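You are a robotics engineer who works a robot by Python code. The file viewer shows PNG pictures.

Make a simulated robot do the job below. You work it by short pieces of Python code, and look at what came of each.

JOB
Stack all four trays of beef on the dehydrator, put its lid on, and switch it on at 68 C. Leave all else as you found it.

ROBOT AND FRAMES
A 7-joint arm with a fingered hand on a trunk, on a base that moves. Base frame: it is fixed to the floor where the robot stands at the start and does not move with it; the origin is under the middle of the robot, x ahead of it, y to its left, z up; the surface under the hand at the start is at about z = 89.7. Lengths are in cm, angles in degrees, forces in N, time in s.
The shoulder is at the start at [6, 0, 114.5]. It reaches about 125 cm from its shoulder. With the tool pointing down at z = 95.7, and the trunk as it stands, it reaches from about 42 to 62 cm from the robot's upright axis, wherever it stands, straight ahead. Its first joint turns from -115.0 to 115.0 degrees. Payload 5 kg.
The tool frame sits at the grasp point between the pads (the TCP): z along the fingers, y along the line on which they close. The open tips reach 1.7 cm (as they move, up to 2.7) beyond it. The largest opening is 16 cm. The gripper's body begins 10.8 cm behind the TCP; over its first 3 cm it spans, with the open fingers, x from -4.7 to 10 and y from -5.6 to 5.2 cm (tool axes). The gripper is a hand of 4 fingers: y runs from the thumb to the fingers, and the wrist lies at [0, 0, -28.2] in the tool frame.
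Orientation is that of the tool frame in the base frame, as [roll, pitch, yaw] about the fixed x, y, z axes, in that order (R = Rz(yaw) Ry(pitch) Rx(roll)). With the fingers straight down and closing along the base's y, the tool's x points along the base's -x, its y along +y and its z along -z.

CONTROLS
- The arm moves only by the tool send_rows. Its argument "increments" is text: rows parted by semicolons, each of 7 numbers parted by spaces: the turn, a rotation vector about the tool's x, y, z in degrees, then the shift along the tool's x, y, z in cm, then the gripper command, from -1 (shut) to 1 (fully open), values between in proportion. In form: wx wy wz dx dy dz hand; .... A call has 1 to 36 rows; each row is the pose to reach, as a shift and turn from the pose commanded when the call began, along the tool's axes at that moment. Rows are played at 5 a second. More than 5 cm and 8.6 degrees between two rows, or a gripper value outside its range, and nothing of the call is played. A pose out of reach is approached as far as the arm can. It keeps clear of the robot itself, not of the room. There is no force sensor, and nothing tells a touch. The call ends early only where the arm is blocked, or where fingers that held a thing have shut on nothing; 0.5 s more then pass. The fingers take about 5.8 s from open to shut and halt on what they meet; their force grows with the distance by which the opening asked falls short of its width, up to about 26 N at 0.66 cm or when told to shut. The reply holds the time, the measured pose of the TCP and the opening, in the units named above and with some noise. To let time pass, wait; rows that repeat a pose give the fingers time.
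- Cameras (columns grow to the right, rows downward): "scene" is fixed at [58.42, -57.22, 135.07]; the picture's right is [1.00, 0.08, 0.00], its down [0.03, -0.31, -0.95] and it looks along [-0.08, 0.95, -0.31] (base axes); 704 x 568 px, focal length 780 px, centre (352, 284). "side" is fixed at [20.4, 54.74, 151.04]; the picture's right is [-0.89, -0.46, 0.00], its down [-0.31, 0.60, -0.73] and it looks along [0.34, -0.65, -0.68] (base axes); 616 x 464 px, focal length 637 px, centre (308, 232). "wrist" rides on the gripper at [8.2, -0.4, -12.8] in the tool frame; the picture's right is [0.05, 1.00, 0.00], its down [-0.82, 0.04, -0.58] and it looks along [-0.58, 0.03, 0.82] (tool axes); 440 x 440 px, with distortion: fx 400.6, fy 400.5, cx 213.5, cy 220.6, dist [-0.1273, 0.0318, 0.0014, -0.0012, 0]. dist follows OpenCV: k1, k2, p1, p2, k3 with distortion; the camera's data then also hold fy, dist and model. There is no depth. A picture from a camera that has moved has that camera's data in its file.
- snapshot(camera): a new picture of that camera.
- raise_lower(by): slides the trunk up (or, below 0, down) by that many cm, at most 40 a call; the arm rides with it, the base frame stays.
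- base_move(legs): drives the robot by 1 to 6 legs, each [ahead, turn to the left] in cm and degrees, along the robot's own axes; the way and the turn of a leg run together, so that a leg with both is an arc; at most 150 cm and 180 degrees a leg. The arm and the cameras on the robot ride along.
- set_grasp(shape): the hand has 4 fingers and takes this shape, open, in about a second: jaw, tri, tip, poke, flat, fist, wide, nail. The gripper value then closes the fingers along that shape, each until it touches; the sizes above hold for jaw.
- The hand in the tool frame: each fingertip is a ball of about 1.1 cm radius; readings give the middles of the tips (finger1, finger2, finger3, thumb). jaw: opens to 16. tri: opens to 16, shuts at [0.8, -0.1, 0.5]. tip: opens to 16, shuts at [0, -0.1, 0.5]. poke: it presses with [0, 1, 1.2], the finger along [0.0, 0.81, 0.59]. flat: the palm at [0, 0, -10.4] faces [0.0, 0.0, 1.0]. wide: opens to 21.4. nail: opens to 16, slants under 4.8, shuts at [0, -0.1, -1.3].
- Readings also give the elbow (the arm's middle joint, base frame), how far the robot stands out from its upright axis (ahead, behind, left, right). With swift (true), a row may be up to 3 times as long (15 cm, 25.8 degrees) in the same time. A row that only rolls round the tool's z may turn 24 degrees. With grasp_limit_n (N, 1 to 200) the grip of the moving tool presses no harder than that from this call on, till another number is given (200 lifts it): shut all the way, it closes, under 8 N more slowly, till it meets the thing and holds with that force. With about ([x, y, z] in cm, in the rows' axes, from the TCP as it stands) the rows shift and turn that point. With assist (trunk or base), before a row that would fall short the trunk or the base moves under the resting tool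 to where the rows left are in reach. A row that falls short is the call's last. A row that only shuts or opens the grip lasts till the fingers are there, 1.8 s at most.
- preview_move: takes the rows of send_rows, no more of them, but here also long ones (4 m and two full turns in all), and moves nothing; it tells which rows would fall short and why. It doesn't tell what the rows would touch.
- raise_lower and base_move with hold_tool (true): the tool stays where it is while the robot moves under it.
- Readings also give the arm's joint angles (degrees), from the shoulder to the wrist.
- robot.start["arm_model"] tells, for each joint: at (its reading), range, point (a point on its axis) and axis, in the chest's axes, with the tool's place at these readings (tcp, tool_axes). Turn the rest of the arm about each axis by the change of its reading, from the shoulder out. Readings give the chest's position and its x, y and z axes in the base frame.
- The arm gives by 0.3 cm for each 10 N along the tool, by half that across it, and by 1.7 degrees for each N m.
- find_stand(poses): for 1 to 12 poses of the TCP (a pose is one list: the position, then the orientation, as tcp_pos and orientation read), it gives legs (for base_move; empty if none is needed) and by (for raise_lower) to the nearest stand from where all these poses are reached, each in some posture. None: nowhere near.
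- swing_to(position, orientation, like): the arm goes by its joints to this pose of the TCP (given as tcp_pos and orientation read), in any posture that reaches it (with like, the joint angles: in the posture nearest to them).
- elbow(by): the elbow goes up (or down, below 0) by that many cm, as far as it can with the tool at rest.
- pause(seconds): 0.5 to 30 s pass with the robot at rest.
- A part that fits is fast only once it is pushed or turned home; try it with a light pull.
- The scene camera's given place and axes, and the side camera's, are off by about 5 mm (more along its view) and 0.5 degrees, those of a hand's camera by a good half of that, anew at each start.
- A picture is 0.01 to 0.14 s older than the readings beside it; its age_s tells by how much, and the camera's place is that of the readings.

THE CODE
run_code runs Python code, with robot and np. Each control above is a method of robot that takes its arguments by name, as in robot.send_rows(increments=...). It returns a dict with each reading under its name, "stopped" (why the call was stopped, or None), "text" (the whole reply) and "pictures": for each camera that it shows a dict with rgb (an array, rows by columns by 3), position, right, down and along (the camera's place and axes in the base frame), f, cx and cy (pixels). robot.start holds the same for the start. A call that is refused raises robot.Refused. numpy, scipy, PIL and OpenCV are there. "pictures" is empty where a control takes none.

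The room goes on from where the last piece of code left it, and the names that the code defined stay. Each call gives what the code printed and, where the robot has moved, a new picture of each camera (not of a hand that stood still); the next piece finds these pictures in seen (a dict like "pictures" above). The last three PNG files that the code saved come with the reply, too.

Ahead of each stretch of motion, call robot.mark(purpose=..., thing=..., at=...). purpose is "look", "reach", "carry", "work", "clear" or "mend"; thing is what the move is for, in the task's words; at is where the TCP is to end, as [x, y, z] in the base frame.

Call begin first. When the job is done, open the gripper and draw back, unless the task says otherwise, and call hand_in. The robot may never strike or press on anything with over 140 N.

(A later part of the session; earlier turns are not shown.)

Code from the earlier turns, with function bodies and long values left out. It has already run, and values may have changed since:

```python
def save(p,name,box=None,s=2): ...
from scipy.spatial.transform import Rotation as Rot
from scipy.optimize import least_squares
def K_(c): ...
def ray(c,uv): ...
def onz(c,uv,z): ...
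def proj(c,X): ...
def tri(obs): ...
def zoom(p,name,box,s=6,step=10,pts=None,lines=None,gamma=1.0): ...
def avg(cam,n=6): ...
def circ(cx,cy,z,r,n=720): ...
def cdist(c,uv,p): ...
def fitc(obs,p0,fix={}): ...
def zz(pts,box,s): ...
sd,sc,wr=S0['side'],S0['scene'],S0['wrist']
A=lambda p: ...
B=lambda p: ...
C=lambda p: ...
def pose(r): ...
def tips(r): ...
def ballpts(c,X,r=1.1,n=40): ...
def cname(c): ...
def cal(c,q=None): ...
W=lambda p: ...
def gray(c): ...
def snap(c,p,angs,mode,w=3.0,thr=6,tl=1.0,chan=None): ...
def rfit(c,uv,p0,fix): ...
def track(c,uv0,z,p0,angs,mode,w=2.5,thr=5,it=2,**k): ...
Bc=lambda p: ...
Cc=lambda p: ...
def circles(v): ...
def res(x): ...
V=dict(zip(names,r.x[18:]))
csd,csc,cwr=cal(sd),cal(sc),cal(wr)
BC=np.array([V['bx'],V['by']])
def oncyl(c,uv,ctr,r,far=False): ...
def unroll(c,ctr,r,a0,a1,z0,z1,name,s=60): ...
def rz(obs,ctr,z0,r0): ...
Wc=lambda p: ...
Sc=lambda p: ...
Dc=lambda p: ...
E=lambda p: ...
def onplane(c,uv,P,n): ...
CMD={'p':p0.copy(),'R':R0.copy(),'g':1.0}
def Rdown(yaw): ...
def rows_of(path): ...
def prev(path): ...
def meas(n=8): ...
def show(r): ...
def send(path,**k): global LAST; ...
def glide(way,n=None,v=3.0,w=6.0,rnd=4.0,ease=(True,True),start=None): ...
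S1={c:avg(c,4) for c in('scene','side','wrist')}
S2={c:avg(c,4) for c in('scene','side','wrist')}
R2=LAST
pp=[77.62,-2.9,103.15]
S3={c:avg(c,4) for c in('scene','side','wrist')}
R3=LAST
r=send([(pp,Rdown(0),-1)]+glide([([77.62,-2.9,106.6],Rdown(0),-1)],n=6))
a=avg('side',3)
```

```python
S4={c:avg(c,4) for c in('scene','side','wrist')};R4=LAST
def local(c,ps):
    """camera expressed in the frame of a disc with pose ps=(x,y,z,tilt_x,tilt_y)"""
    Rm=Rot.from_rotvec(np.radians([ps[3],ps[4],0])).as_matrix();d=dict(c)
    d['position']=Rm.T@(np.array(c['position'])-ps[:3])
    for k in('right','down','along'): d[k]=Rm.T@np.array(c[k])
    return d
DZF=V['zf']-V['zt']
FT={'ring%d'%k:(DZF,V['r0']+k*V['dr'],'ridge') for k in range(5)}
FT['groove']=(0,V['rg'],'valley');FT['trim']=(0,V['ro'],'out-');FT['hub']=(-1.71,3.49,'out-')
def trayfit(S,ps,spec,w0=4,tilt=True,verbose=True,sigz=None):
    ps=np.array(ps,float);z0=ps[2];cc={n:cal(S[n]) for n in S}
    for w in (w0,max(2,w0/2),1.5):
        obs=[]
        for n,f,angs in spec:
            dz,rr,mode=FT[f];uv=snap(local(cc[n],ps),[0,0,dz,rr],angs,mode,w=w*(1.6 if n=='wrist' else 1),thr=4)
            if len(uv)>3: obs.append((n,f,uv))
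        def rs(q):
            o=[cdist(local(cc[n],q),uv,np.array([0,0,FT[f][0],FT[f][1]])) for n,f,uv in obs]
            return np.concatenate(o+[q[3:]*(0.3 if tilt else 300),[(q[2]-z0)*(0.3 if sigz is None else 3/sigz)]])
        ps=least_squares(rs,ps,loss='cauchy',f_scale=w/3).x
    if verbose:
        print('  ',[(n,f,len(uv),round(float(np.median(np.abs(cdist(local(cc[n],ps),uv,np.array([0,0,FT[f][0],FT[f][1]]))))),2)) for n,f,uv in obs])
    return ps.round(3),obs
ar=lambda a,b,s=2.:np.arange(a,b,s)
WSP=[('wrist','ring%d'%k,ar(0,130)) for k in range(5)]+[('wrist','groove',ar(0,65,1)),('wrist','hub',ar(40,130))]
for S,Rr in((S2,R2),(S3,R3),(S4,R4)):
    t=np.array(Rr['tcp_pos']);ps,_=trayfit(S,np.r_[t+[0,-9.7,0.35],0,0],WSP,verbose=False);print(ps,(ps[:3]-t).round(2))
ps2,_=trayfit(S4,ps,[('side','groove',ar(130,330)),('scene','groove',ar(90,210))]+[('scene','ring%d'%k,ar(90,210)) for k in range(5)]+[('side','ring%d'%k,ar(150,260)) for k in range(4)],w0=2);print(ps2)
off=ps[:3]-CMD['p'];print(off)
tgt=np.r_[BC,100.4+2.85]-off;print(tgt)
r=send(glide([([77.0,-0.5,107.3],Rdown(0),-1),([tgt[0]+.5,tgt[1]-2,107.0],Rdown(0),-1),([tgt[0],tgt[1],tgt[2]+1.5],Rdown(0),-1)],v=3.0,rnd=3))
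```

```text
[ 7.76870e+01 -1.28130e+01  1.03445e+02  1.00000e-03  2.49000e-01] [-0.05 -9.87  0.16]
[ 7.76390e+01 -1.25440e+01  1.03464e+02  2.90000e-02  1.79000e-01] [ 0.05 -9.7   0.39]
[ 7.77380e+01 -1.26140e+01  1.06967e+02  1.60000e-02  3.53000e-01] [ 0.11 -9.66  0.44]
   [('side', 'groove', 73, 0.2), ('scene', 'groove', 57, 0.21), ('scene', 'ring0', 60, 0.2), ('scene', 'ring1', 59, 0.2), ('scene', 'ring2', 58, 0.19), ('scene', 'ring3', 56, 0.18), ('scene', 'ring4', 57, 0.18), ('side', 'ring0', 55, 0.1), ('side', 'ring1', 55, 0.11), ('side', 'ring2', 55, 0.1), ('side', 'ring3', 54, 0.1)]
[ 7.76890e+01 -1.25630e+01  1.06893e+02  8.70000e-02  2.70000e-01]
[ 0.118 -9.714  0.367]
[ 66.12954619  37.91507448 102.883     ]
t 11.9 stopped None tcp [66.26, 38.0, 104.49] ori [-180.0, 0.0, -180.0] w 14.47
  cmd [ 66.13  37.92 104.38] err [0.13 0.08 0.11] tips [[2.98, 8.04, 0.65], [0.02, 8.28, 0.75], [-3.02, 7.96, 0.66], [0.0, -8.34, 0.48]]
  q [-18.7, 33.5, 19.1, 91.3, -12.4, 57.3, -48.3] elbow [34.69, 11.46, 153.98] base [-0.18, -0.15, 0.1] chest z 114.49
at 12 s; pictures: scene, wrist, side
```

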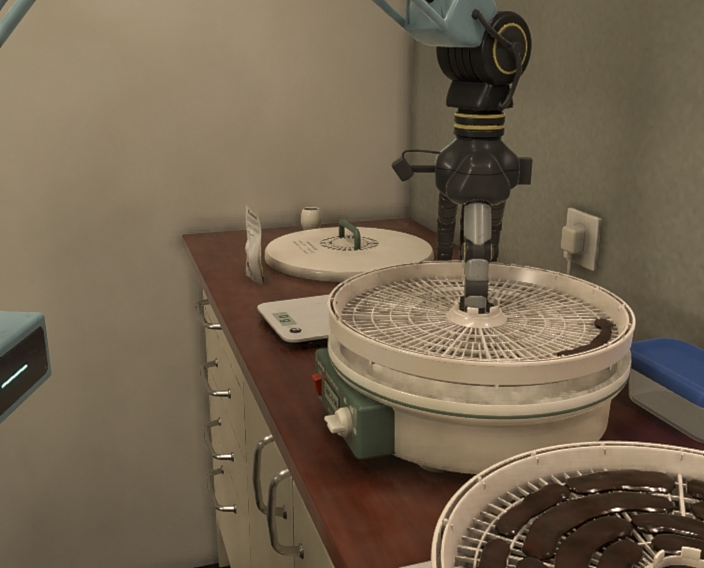

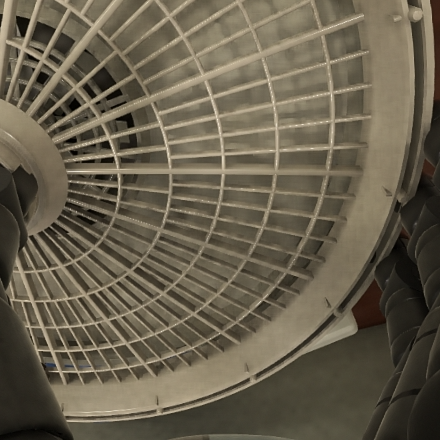

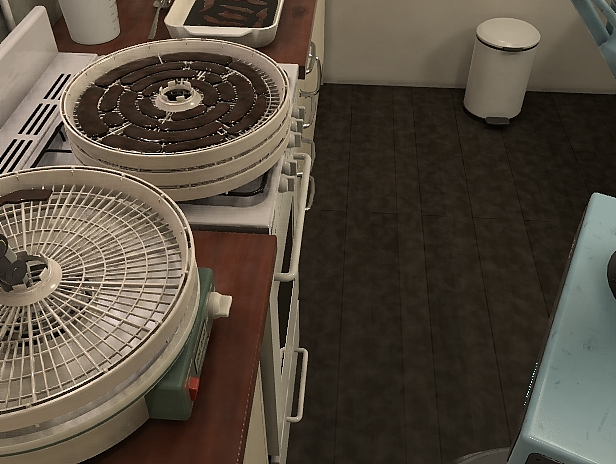

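```python
np.set_printoptions(suppress=True)
S5={c:avg(c,4) for c in('scene','side','wrist')};R5=LAST
t=np.array(R5['tcp_pos']);ps,_=trayfit(S5,np.r_[t+[0.1,-9.7,0.35],0,0],WSP,verbose=False);print(ps)
ps2,ob=trayfit(S5,ps,[('side','groove',ar(110,350)),('scene','groove',ar(0,360))]+[('scene','ring%d'%k,np.r_[ar(120,290),ar(0,60)]) for k in range(4)]+[('side','ring%d'%k,ar(120,300)) for k in range(5)],w0=2);print(ps2,BC)
zoom(S5['scene'],'a.png',(300,240,660,490),3.8,pts=[uv for n,f,uv in ob if n=='scene' and f=='groove']+[proj(cal(sc),circ(*BC,V['zgreen'],V['rgreen'],120))])
zoom(S5['side'],'b.png',(0,150,260,464),4,pts=[uv for n,f,uv in ob if n=='side' and f=='groove'])
```

```text
[ 66.288  28.39  104.81    0.02    0.252]
   [('side', 'groove', 95, 0.2), ('scene', 'groove', 118, 0.22), ('scene', 'ring0', 90, 0.38), ('scene', 'ring1', 96, 0.31), ('scene', 'ring2', 94, 0.25), ('scene', 'ring3', 102, 0.29), ('side', 'ring0', 90, 0.11), ('side', 'ring1', 89, 0.19), ('side', 'ring2', 84, 0.25), ('side', 'ring3', 85, 0.31), ('side', 'ring4', 82, 0.31)]
[ 66.214  28.16  104.769  -0.051   0.261] [66.24754619 28.20107448]
at 12 s; pictures: a.png, b.png
```

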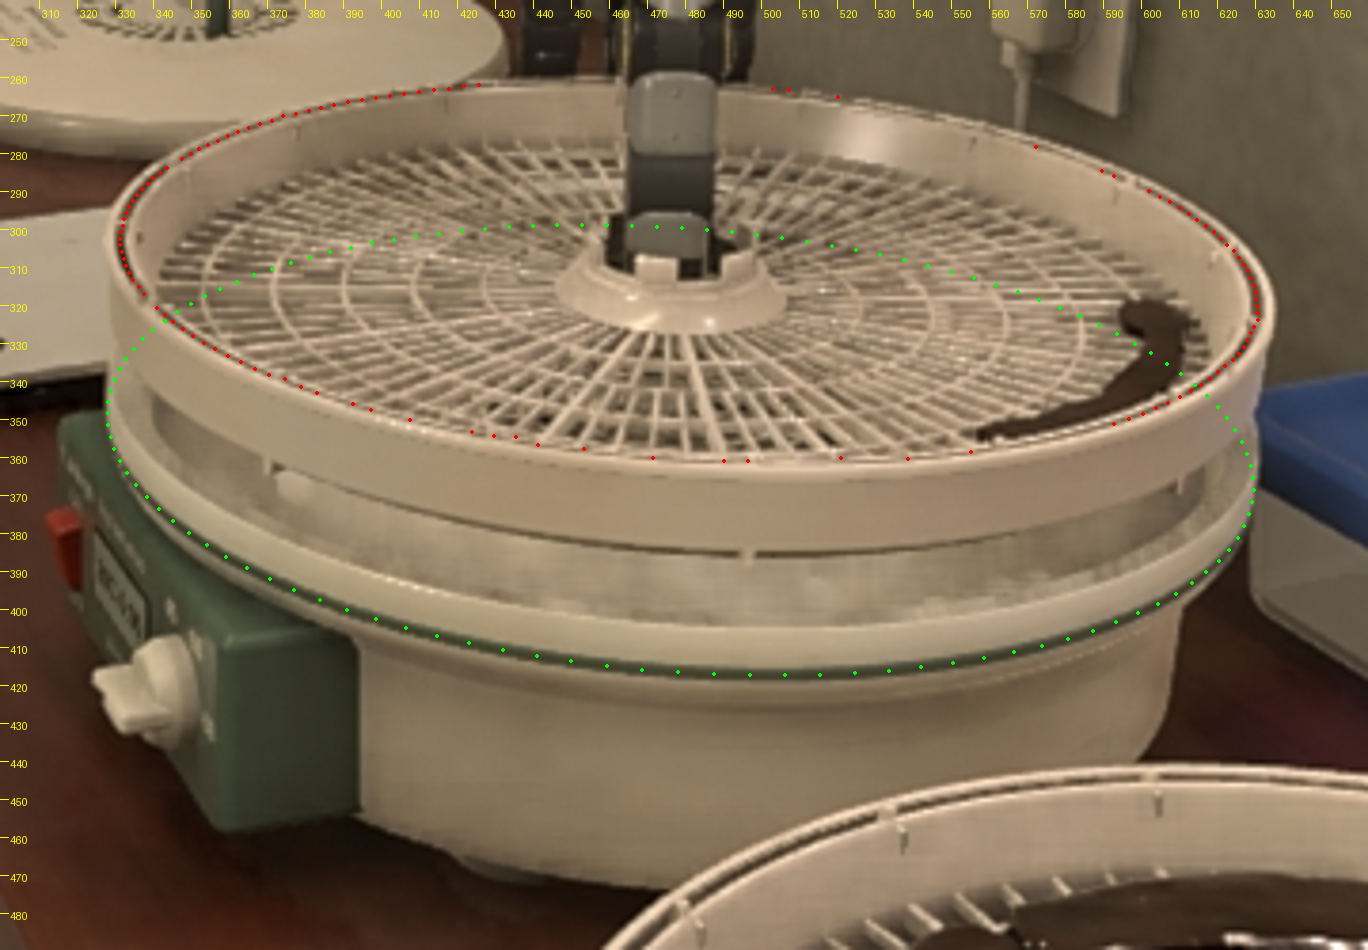

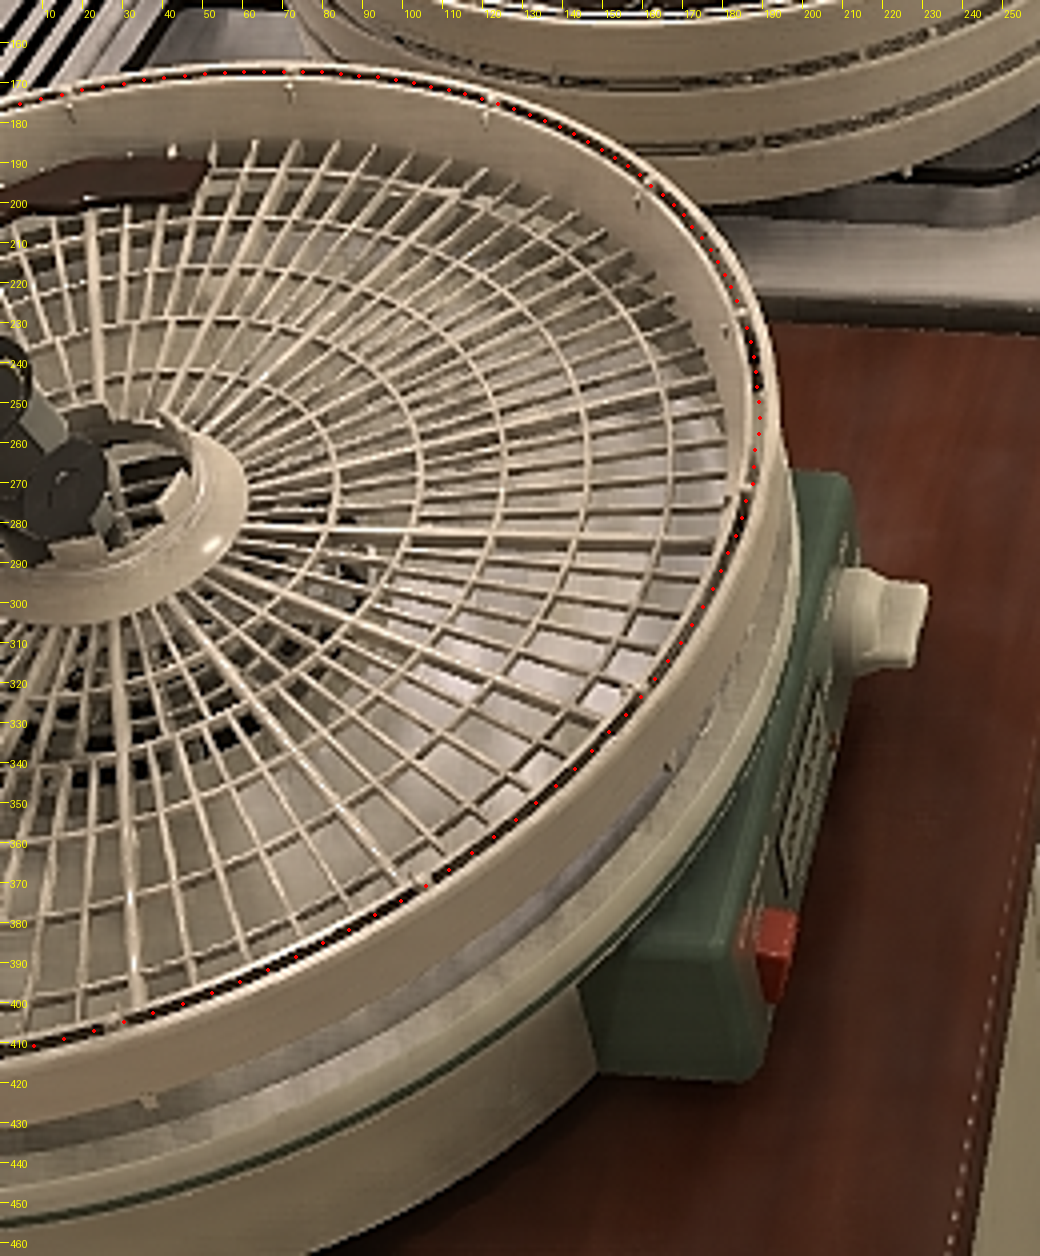

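```python
r=send(glide([([66.16,37.95,102.65],Rdown(0),-1)],n=5))
S6={c:avg(c,4) for c in('scene','side','wrist')};R6=LAST
FSP=[('side','groove',ar(110,350)),('scene','groove',ar(0,360))]
t=np.array(R6['tcp_pos']);ps,_=trayfit(S6,np.r_[t+[0.1,-9.7,0.35],0,0],WSP,verbose=False);print(ps,ps[:3]-t)
ps2,ob=trayfit(S6,ps-[0,.15,0,0,0],FSP+[('scene','ring%d'%k,np.r_[ar(120,290),ar(0,60)]) for k in range(4)]+[('side','ring%d'%k,ar(120,300)) for k in range(5)],w0=2);print(ps2,BC)
ps3,ob=trayfit(S6,[77.6,-12.8,100.65,0,0],[('side','groove',ar(0,360)),('scene','groove',ar(60,200))],w0=2.5);print('next',ps3)
```

```text
t 13.2 stopped None tcp [66.16, 37.98, 102.67] ori [-180.0, 0.1, -180.0] w 14.46
  cmd [ 66.16  37.95 102.65] err [0.   0.03 0.02] tips [[2.98, 8.04, 0.65], [0.02, 8.28, 0.75], [-3.02, 7.96, 0.66], [0.0, -8.34, 0.48]]
  q [-18.9, 34.4, 18.9, 92.0, -12.8, 55.6, -48.0] elbow [35.21, 11.63, 153.42] base [-0.18, -0.15, 0.1] chest z 114.5
[ 66.183  28.314 103.136   0.007   0.168] [ 0.023 -9.666  0.466]
   [('side', 'groove', 97, 0.2), ('scene', 'groove', 114, 0.22), ('scene', 'ring0', 96, 0.3), ('scene', 'ring1', 102, 0.2), ('scene', 'ring2', 103, 0.29), ('scene', 'ring3', 99, 0.29), ('side', 'ring0', 89, 0.2), ('side', 'ring1', 88, 0.1), ('side', 'ring2', 88, 0.2), ('side', 'ring3', 86, 0.11), ('side', 'ring4', 81, 0.21)]
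[ 66.227  28.152 103.088  -0.021   0.053] [66.24754619 28.20107448]
   [('side', 'groove', 124, 0.1), ('scene', 'groove', 55, 0.1)]
next [ 77.511 -12.575 100.787  -0.016   0.044]
at 13 s; pictures: scene, wrist, side
```

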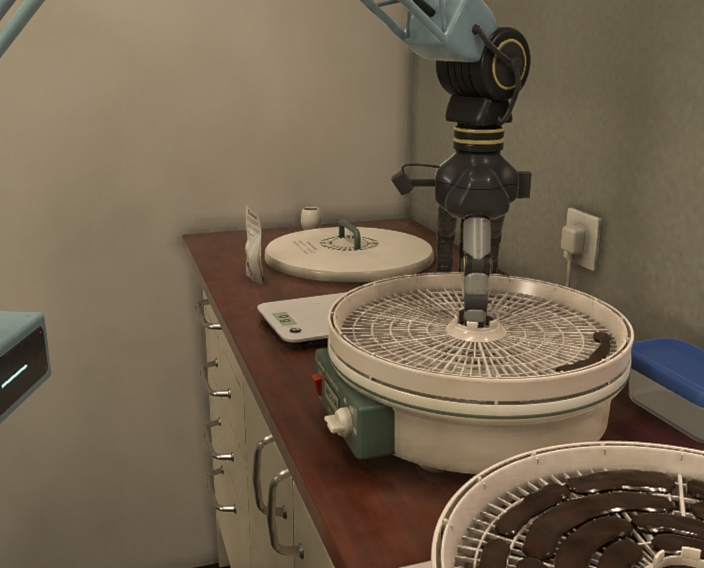

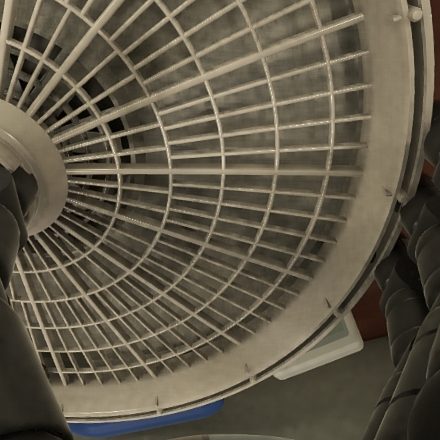

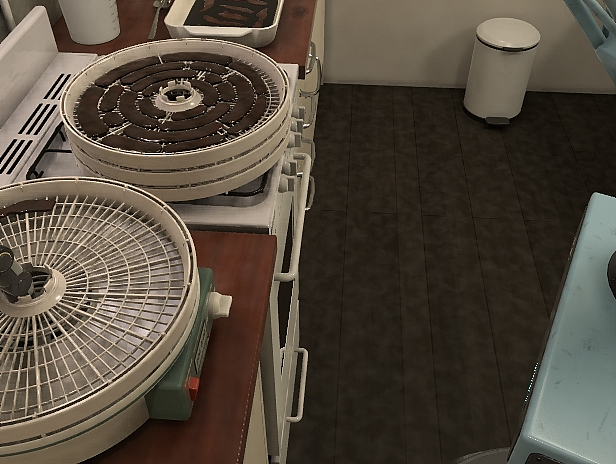

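```python
RD=Rdown(0);GO=0.55
def release(name,up=4.3):
    p=CMD['p'].copy()
    robot.mark(purpose='clear',thing=name,at=(p+[0,0,up]).round(1).tolist())
    CMD['g']=GO
    return send([(p,RD,GO)]+glide([(p+[0,0,up],RD,GO)],n=4))
def reach_tray(name,c):
    g=np.array([c[0],c[1]+9.72,c[2]-0.38]);p=CMD['p'].copy()
    robot.mark(purpose='reach',thing=name,at=g.round(1).tolist())
    zc=p[2]+0.8
    # stay over the stacked trays till the fingers are past them
    way=[([p[0]+.6,p[1]-2.5,zc],RD,GO),([g[0]-1.0,g[1]+3.5,zc],RD,GO),([g[0],g[1],min(zc-2,g[2]+6)],RD,GO),(g,RD,GO)]
    return send(glide(way,v=3.6,rnd=2.5))
r=release('first tray of beef')
r=reach_tray('second tray of beef',[77.53,-12.6,100.75]);print(tips(r))
S7={c:avg(c,4) for c in('scene','side','wrist')}
print('placed',trayfit(S7,[*BC,103.1,0,0],FSP,w0=2)[0])
WSP2=[('wrist','groove',ar(0,75,1)),('wrist','hub',ar(40,130))]
print('next',trayfit(S7,[77.53,-12.6,100.75,0,0],WSP2,tilt=False)[0])
```

```text
t 15.9 stopped None tcp [66.01, 38.09, 106.91] ori [179.9, 0.1, -180.0] w 16.31
  cmd [ 66.16  37.95 106.95] err [-0.15  0.14 -0.04] tips [[3.02, 9.37, 0.53], [0.07, 9.48, 0.47], [-2.96, 9.33, 0.49], [-0.08, -9.6, 0.17]]
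  q [-18.6, 32.1, 19.6, 90.1, -11.9, 59.7, -48.6] elbow [33.74, 11.24, 154.68] base [-0.18, -0.15, 0.1] chest z 114.49
t 19.7 stopped None tcp [77.39, -2.98, 100.3] ori [-180.0, 0.0, -180.0] w 16.31
  cmd [ 77.53  -2.88 100.37] err [-0.14 -0.1  -0.07] tips [[3.02, 9.37, 0.53], [0.07, 9.48, 0.47], [-2.96, 9.33, 0.49], [-0.08, -9.6, 0.17]]
  q [12.9, 35.7, 15.0, 92.2, -10.8, 53.5, -84.2] elbow [38.25, -6.26, 152.52] base [-0.18, -0.15, 0.1] chest z 114.49
[[ 74.37   6.39  99.77]
 [ 77.32   6.5   99.83]
 [ 80.35   6.35  99.81]
 [ 77.47 -12.58 100.13]]
   [('side', 'groove', 98, 0.09), ('scene', 'groove', 68, 0.2)]
placed [ 66.147  28.141 103.067  -0.099   0.014]
   [('wrist', 'groove', 71, 0.1), ('wrist', 'hub', 40, 0.13)]
next [ 77.654 -12.569 100.845  -0.     -0.   ]
at 20 s; pictures: scene, wrist, side
```

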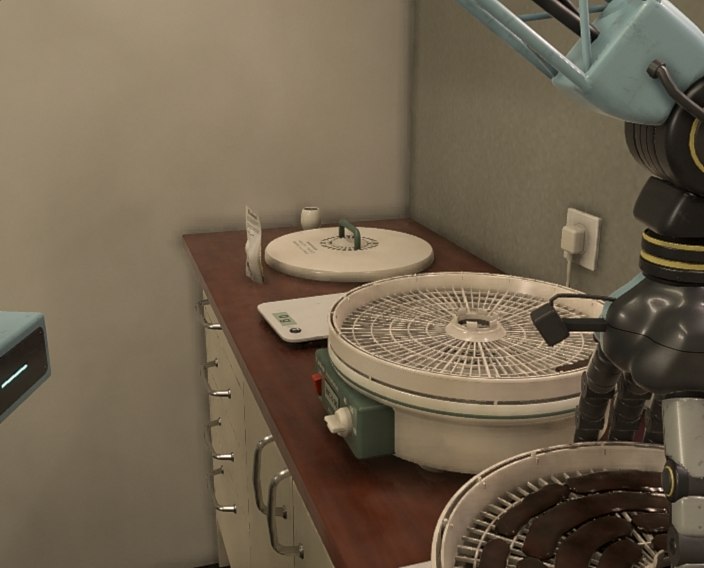

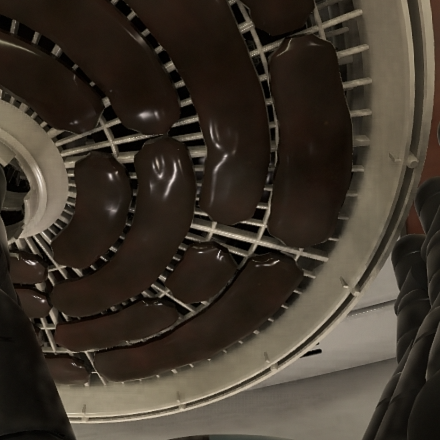

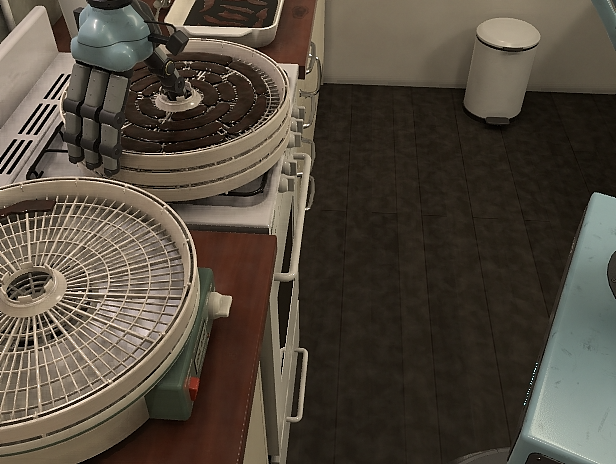

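```python
def grip_lift(name,ztop_dest,zlift):
    p=CMD['p'].copy()
    r=send([(p,RD,-1)])
    if not 14.0<r['grip_width']<15.2: print('grip?');return r
    robot.mark(purpose='carry',thing=name,at=[66.2,37.9,round(ztop_dest-0.4,1)])
    return send(glide([([p[0],p[1],zlift],RD,-1)],v=1.8))
r=grip_lift('second tray of beef',105.8,108.0)
S8={c:avg(c,4) for c in('scene','side','wrist')};R8=LAST
t=np.array(R8['tcp_pos']);ps,_=trayfit(S8,np.r_[t+[0.1,-9.7,0.35],0,0],WSP2);print(ps,ps[:3]-t)
ps2,ob=trayfit(S8,ps,[('side','groove',ar(130,330)),('scene','groove',ar(90,240))],w0=3);print(ps2,ps2[:3]-t)
```

```text
t 21.4 stopped None tcp [77.4, -2.99, 100.3] ori [-180.0, 0.0, -180.0] w 14.21
  cmd [ 77.53  -2.88 100.37] err [-0.13 -0.11 -0.07] tips [[3.04, 7.98, 0.7], [0.05, 8.35, 0.66], [-3.01, 7.91, 0.68], [0.03, -8.36, 0.54]]
  q [12.9, 35.7, 15.0, 92.2, -10.9, 53.5, -84.2] elbow [38.25, -6.26, 152.52] base [-0.18, -0.15, 0.1] chest z 114.49
t 22.9 stopped stopped in row 6: the held thing left the tool; the commanded pose is now the measured one tcp [77.72, -2.69, 106.43] ori [-179.7, 0.1, 180.0] w 12.05
  cmd [ 77.53  -2.88 108.  ] err [ 0.19  0.19 -1.57] tips [[2.99, 7.23, 0.68], [0.04, 7.25, 0.61], [-2.98, 7.09, 0.69], [0.02, -7.5, 0.51]]
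  q [13.1, 32.5, 15.7, 89.3, -10.0, 59.4, -84.7] elbow [35.82, -6.03, 154.61] base [-0.18, -0.15, 0.1] chest z 114.49
time_s: 22.9
tcp_pos: [77.72, -2.69, 106.43]
orientation: [-179.7, 0.1, 180.0]
grip_width: 12.05
shape: wide
fingertips: [[2.99, 7.23, 0.68], [0.04, 7.25, 0.61], [-2.98, 7.09, 0.69], [0.02, -7.5, 0.51]]
joint angles: [13.1, 32.5, 15.7, 89.3, -10.0, 59.4, -84.7]
elbow: [35.82, -6.03, 154.61]
joints allow a turn about the tool's z of: [310.0, -120.0]
trunk travel left (down, up): [-50.0, 49.0]
robot x, y, heading: [-0.18, -0.15, 0.1]
stands out: [83.0, 31.0, 35.0, 35.0]
chest position: [-0.02, 0.0, 114.49]
chest axes: [[1.0, 0.0, 0.0001], [0.0, 1.0, -0.0001], [-0.0001, 0.0001, 1.0]]
stopped in row 6: the held thing left the tool; the commanded pose is now the measured one
   [('wrist', 'hub', 13, 0.27)]
[ 77.899 -12.262 106.585  -0.105   0.01 ] [ 0.179 -9.572  0.155]
   [('side', 'groove', 29, 0.32), ('scene', 'groove', 10, 0.28)]
[ 77.801 -12.148 106.771  -1.042  -0.828] [ 0.081 -9.458  0.341]
at 24 s; pictures: scene, wrist, side
```

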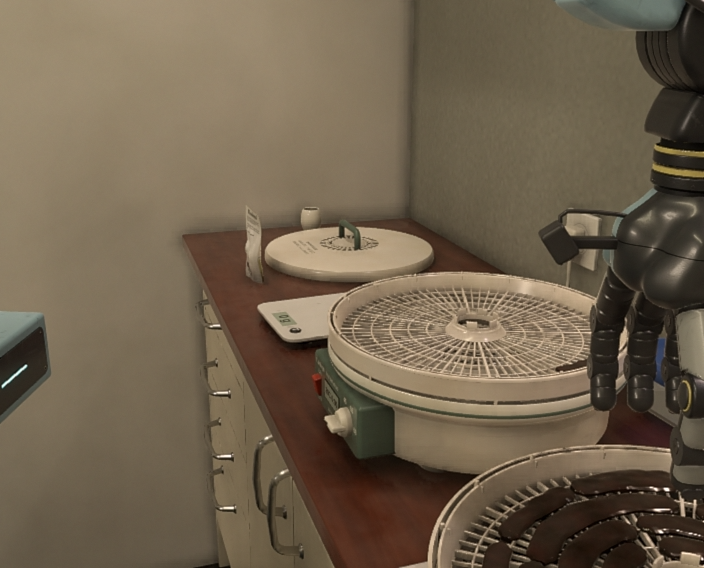

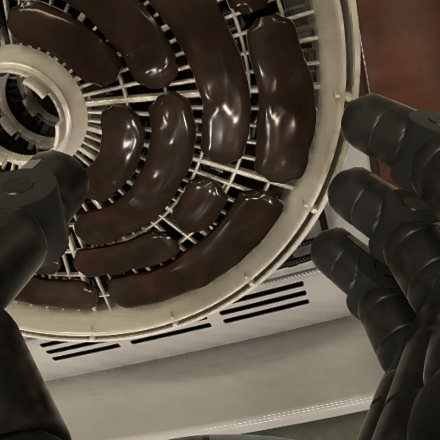

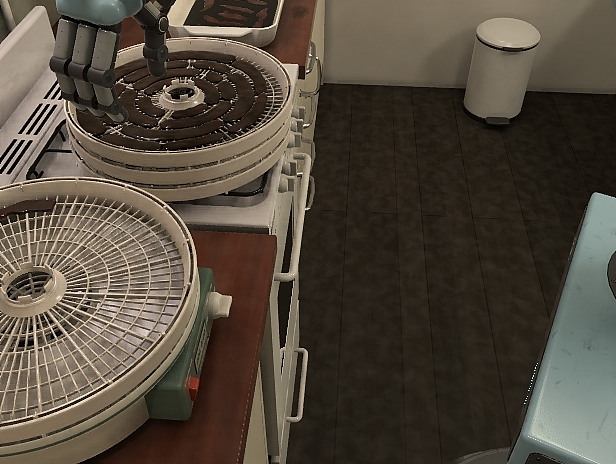

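```python
ps,ob=trayfit(S8,[77.2,-13.1,100.8,0,0],[('side','groove',np.r_[ar(130,330)]),('scene','groove',ar(90,200))],w0=3);print(ps)
ps1,ob1=trayfit(S8,ps,[('wrist','groove',ar(0,120,1)),('wrist','hub',ar(40,180))],w0=3);print(ps1)
zoom(S8['side'],'a.png',(40,0,320,220),5,pts=[uv for n,f,uv in ob if n=='side'])
zoom(S8['wrist'],'b.png',(0,0,440,440),2.8,step=20,gamma=.7,pts=[uv for n,f,uv in ob1])
zoom(S8['wrist'],'c.png',(0,30,120,200),7,gamma=.6)
print(robot.preview_move(increments='0 0 0 0 0 0 0.55')['text'])
```

```text
[('side', 'groove', 65, 0.1), ('scene', 'groove', 43, 0.21)]
[ 77.243 -13.204 100.791   0.01    0.027]
   [('wrist', 'groove', 111, 0.09), ('wrist', 'hub', 59, 0.1)]
[ 77.365 -13.311 100.77    0.121  -0.279]
every row is in reach
fingertips at the last pose, as now bent (base frame): [[74.6, -0.3, 105.8], [77.6, -0.2, 105.9], [80.6, -0.3, 105.9], [77.6, -6.4, 106.1]]
at 26 s; pictures: scene, wrist, side, a.png, b.png, c.png
```

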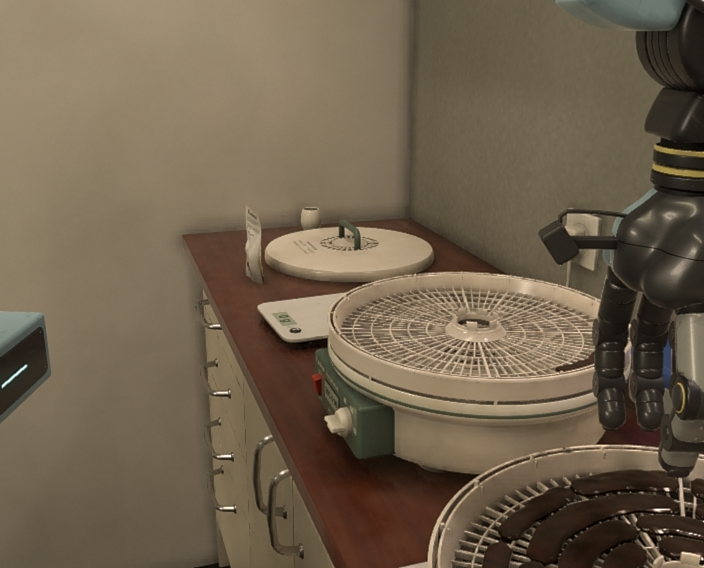

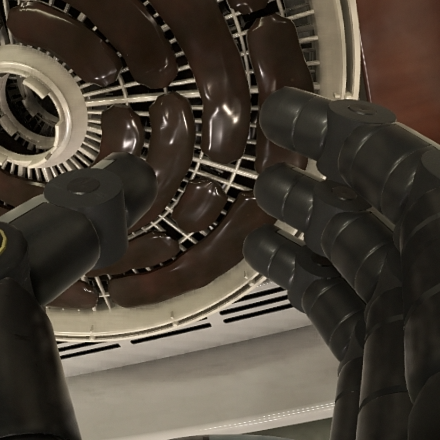

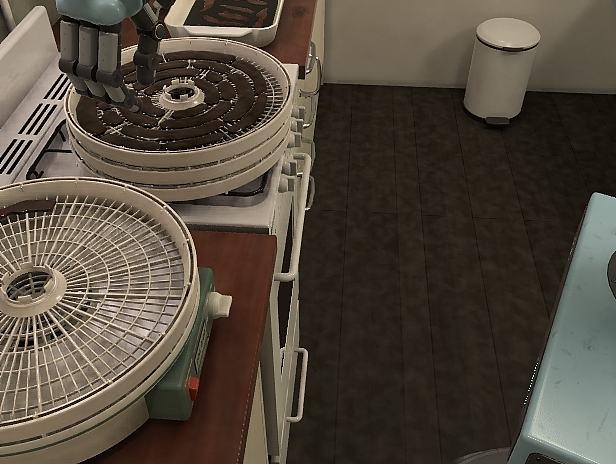

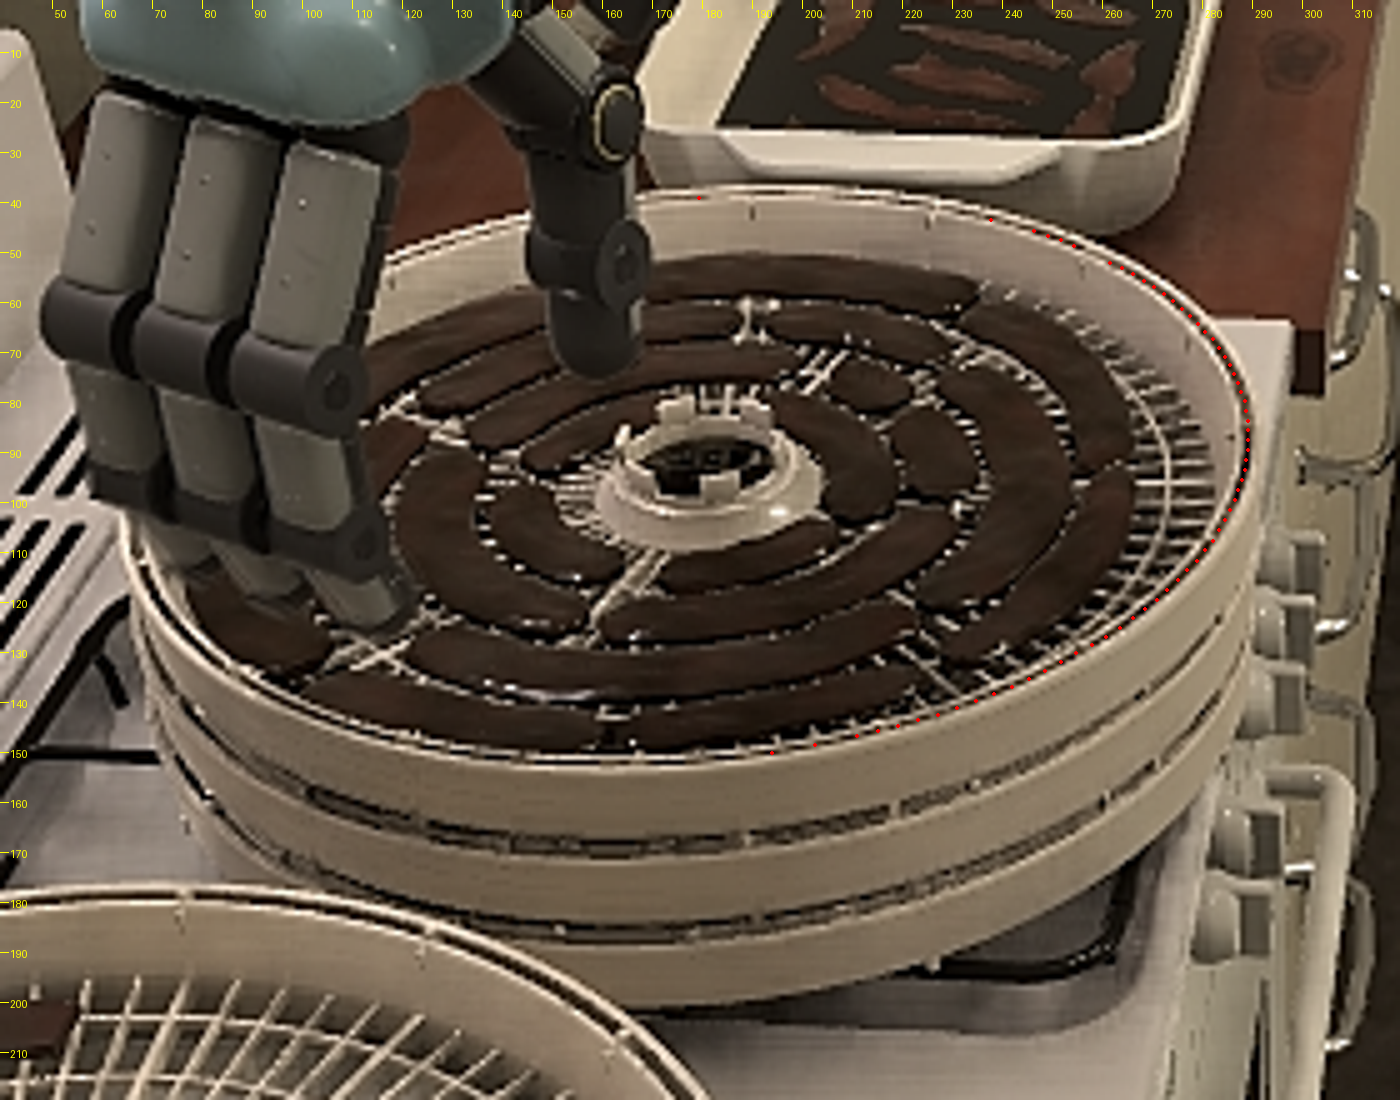

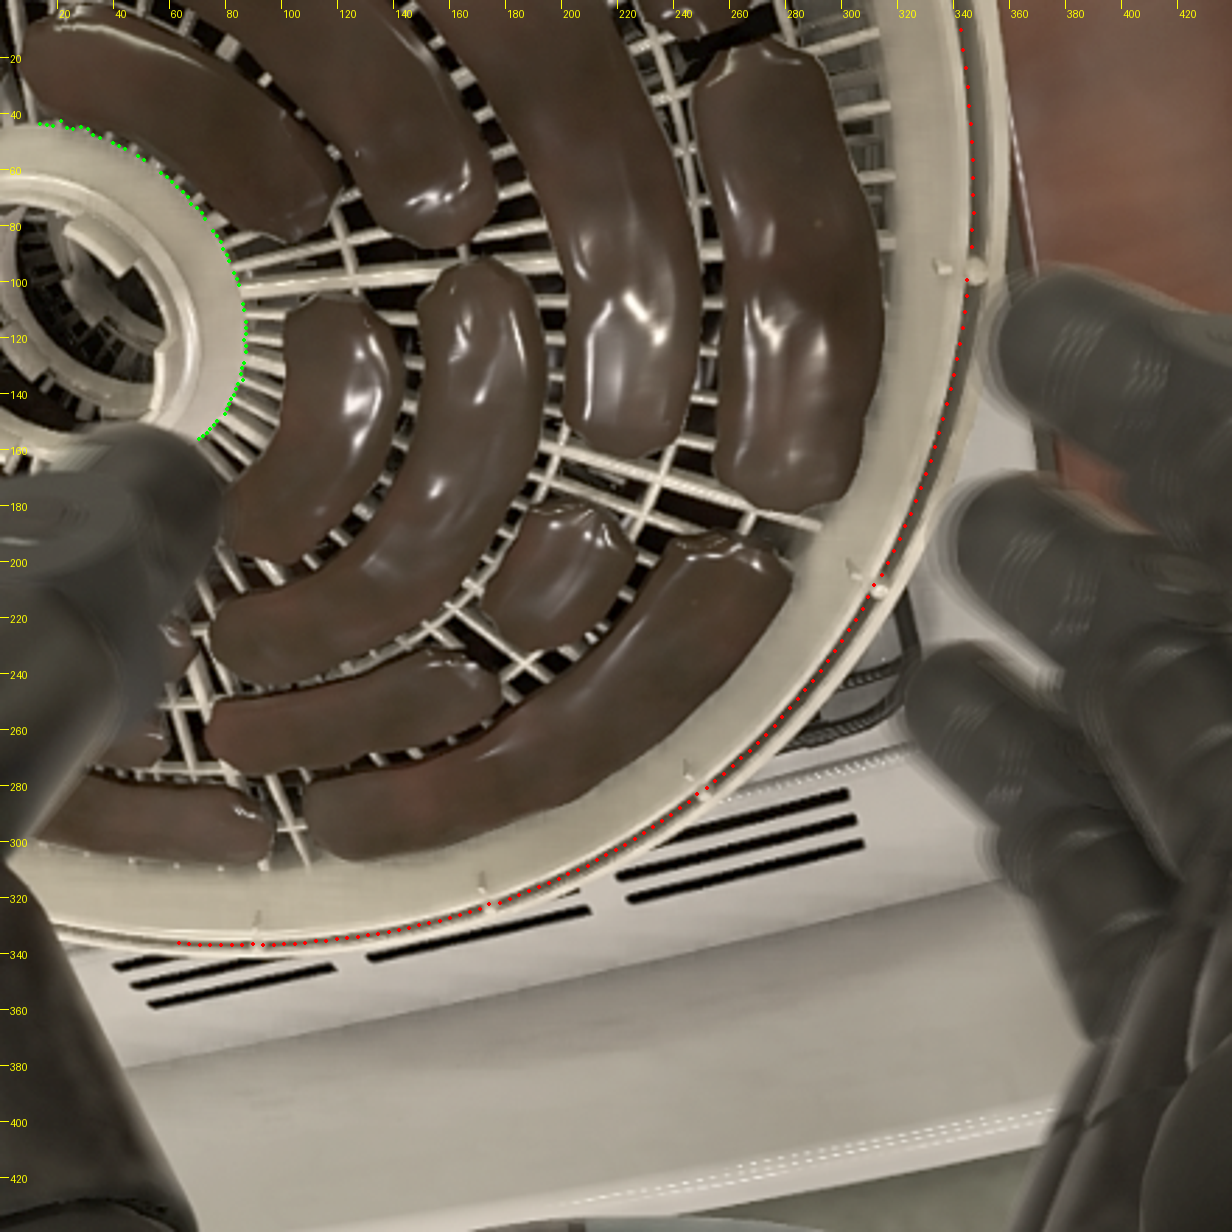

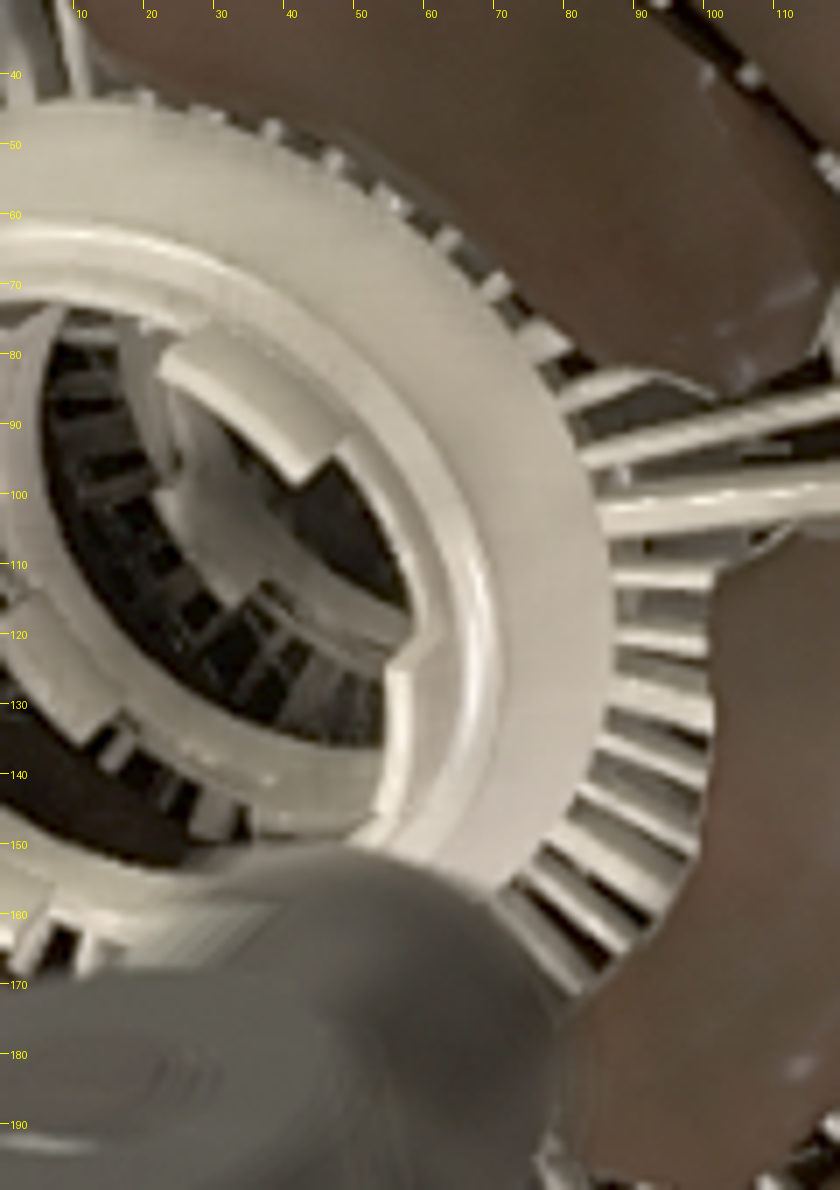

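```python
p4,Rm4=pose(R4)
for n,uv,xo in [('th j3',(632,218),1.32),('th j2',(600,112),1.65),('f1 j3',(353,492),4.17),('f1 j2',(345,335),4.17)]:
    X=onplane(csd,zz([uv],(30,0),4.5),[p4[0]-xo,0,0],np.array([1.,0,0]))[0];print(n,(Rm4.T@(X-p4)).round(2))
print(R4['fingertips'])
zoom(S4['wrist'],'a.png',(0,60,160,440),3.5,gamma=.5)
zoom(S7['wrist'],'b.png',(0,60,160,440),3.5,gamma=.5)
zoom(S6['side'],'c.png',(0,220,100,330),10,gamma=.6)
```

```text
th j3 [ 1.32 -8.29 -1.94]
th j2 [ 1.65 -7.2  -5.94]
f1 j3 [ 4.17  8.3  -1.92]
f1 j2 [ 4.17  7.28 -6.18]
[[2.98, 8.04, 0.65], [0.02, 8.28, 0.75], [-3.02, 7.96, 0.66], [0.0, -8.34, 0.48]]
at 26 s; pictures: a.png, b.png, c.png
```

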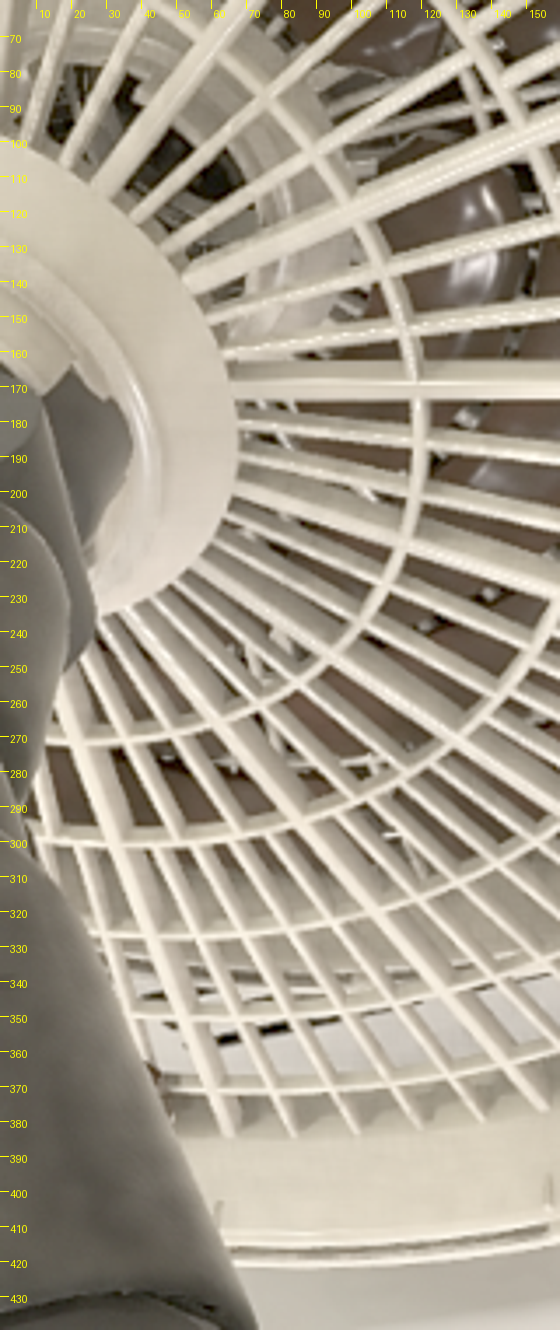

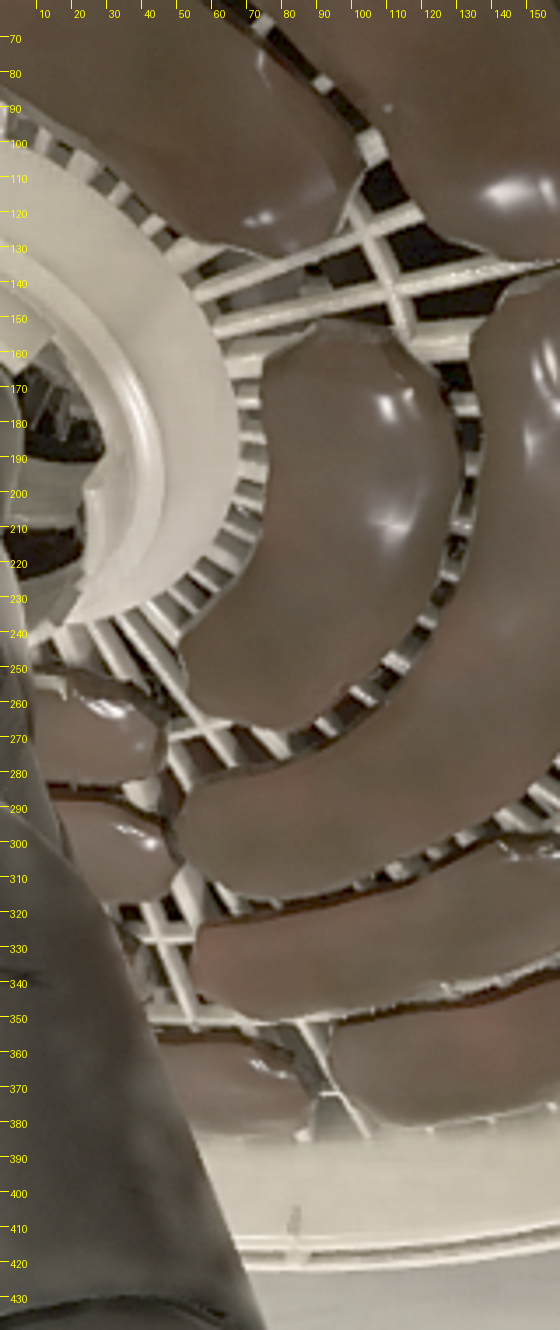

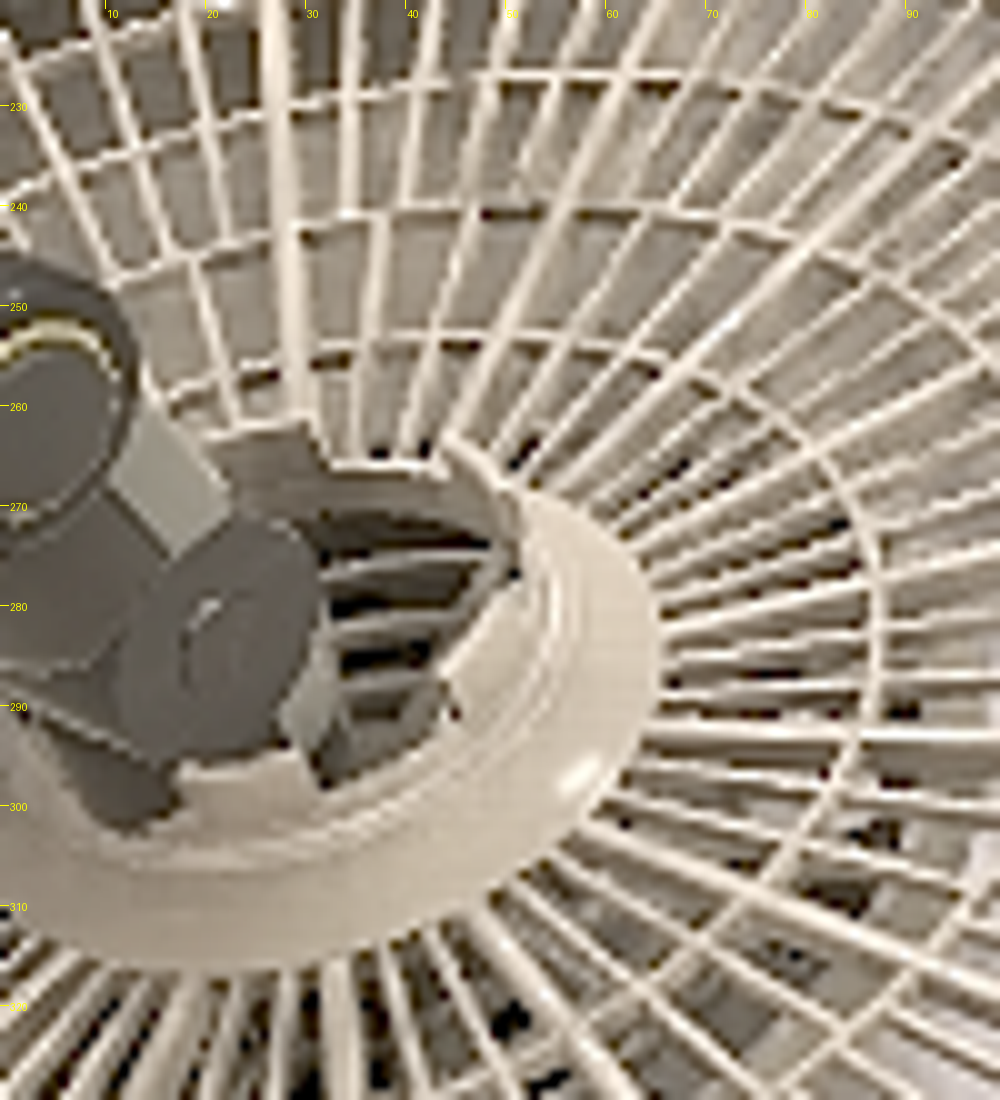

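```python
RT=Rot.from_euler('x',7,degrees=True).as_matrix()@RD
c2=np.array([77.28,-13.24,100.79])
g=c2+[0,9.73,-1.3]
robot.mark(purpose='mend',thing='second tray of beef',at=g.round(1).tolist())
CMD['g']=GO
path=glide([([g[0],g[1],105.2],RT,GO)],n=16)
r=send(path)
print(tips(r))
```

```text
t 29.8 stopped None tcp [77.1, -3.64, 105.3] ori [173.2, 0.0, -179.9] w 16.38
  cmd [ 77.28  -3.51 105.2 ] err [-0.18 -0.13  0.1 ] tips [[2.98, 9.29, 0.53], [-0.03, 9.46, 0.44], [-3.05, 9.3, 0.55], [0.05, -9.61, 0.19]]
  q [18.7, 33.5, 18.7, 90.2, -4.1, 58.1, -90.8] elbow [35.85, -8.33, 154.06] base [-0.18, -0.15, 0.1] chest z 114.49
[[ 74.10379497   5.64218845 105.87370115]
 [ 77.11351437   5.80558943 105.98319672]
 [ 80.13376432   5.6650105  105.85502588]
 [ 77.06661543 -13.15997455 103.97347442]]
at 30 s; pictures: scene, wrist, side
```

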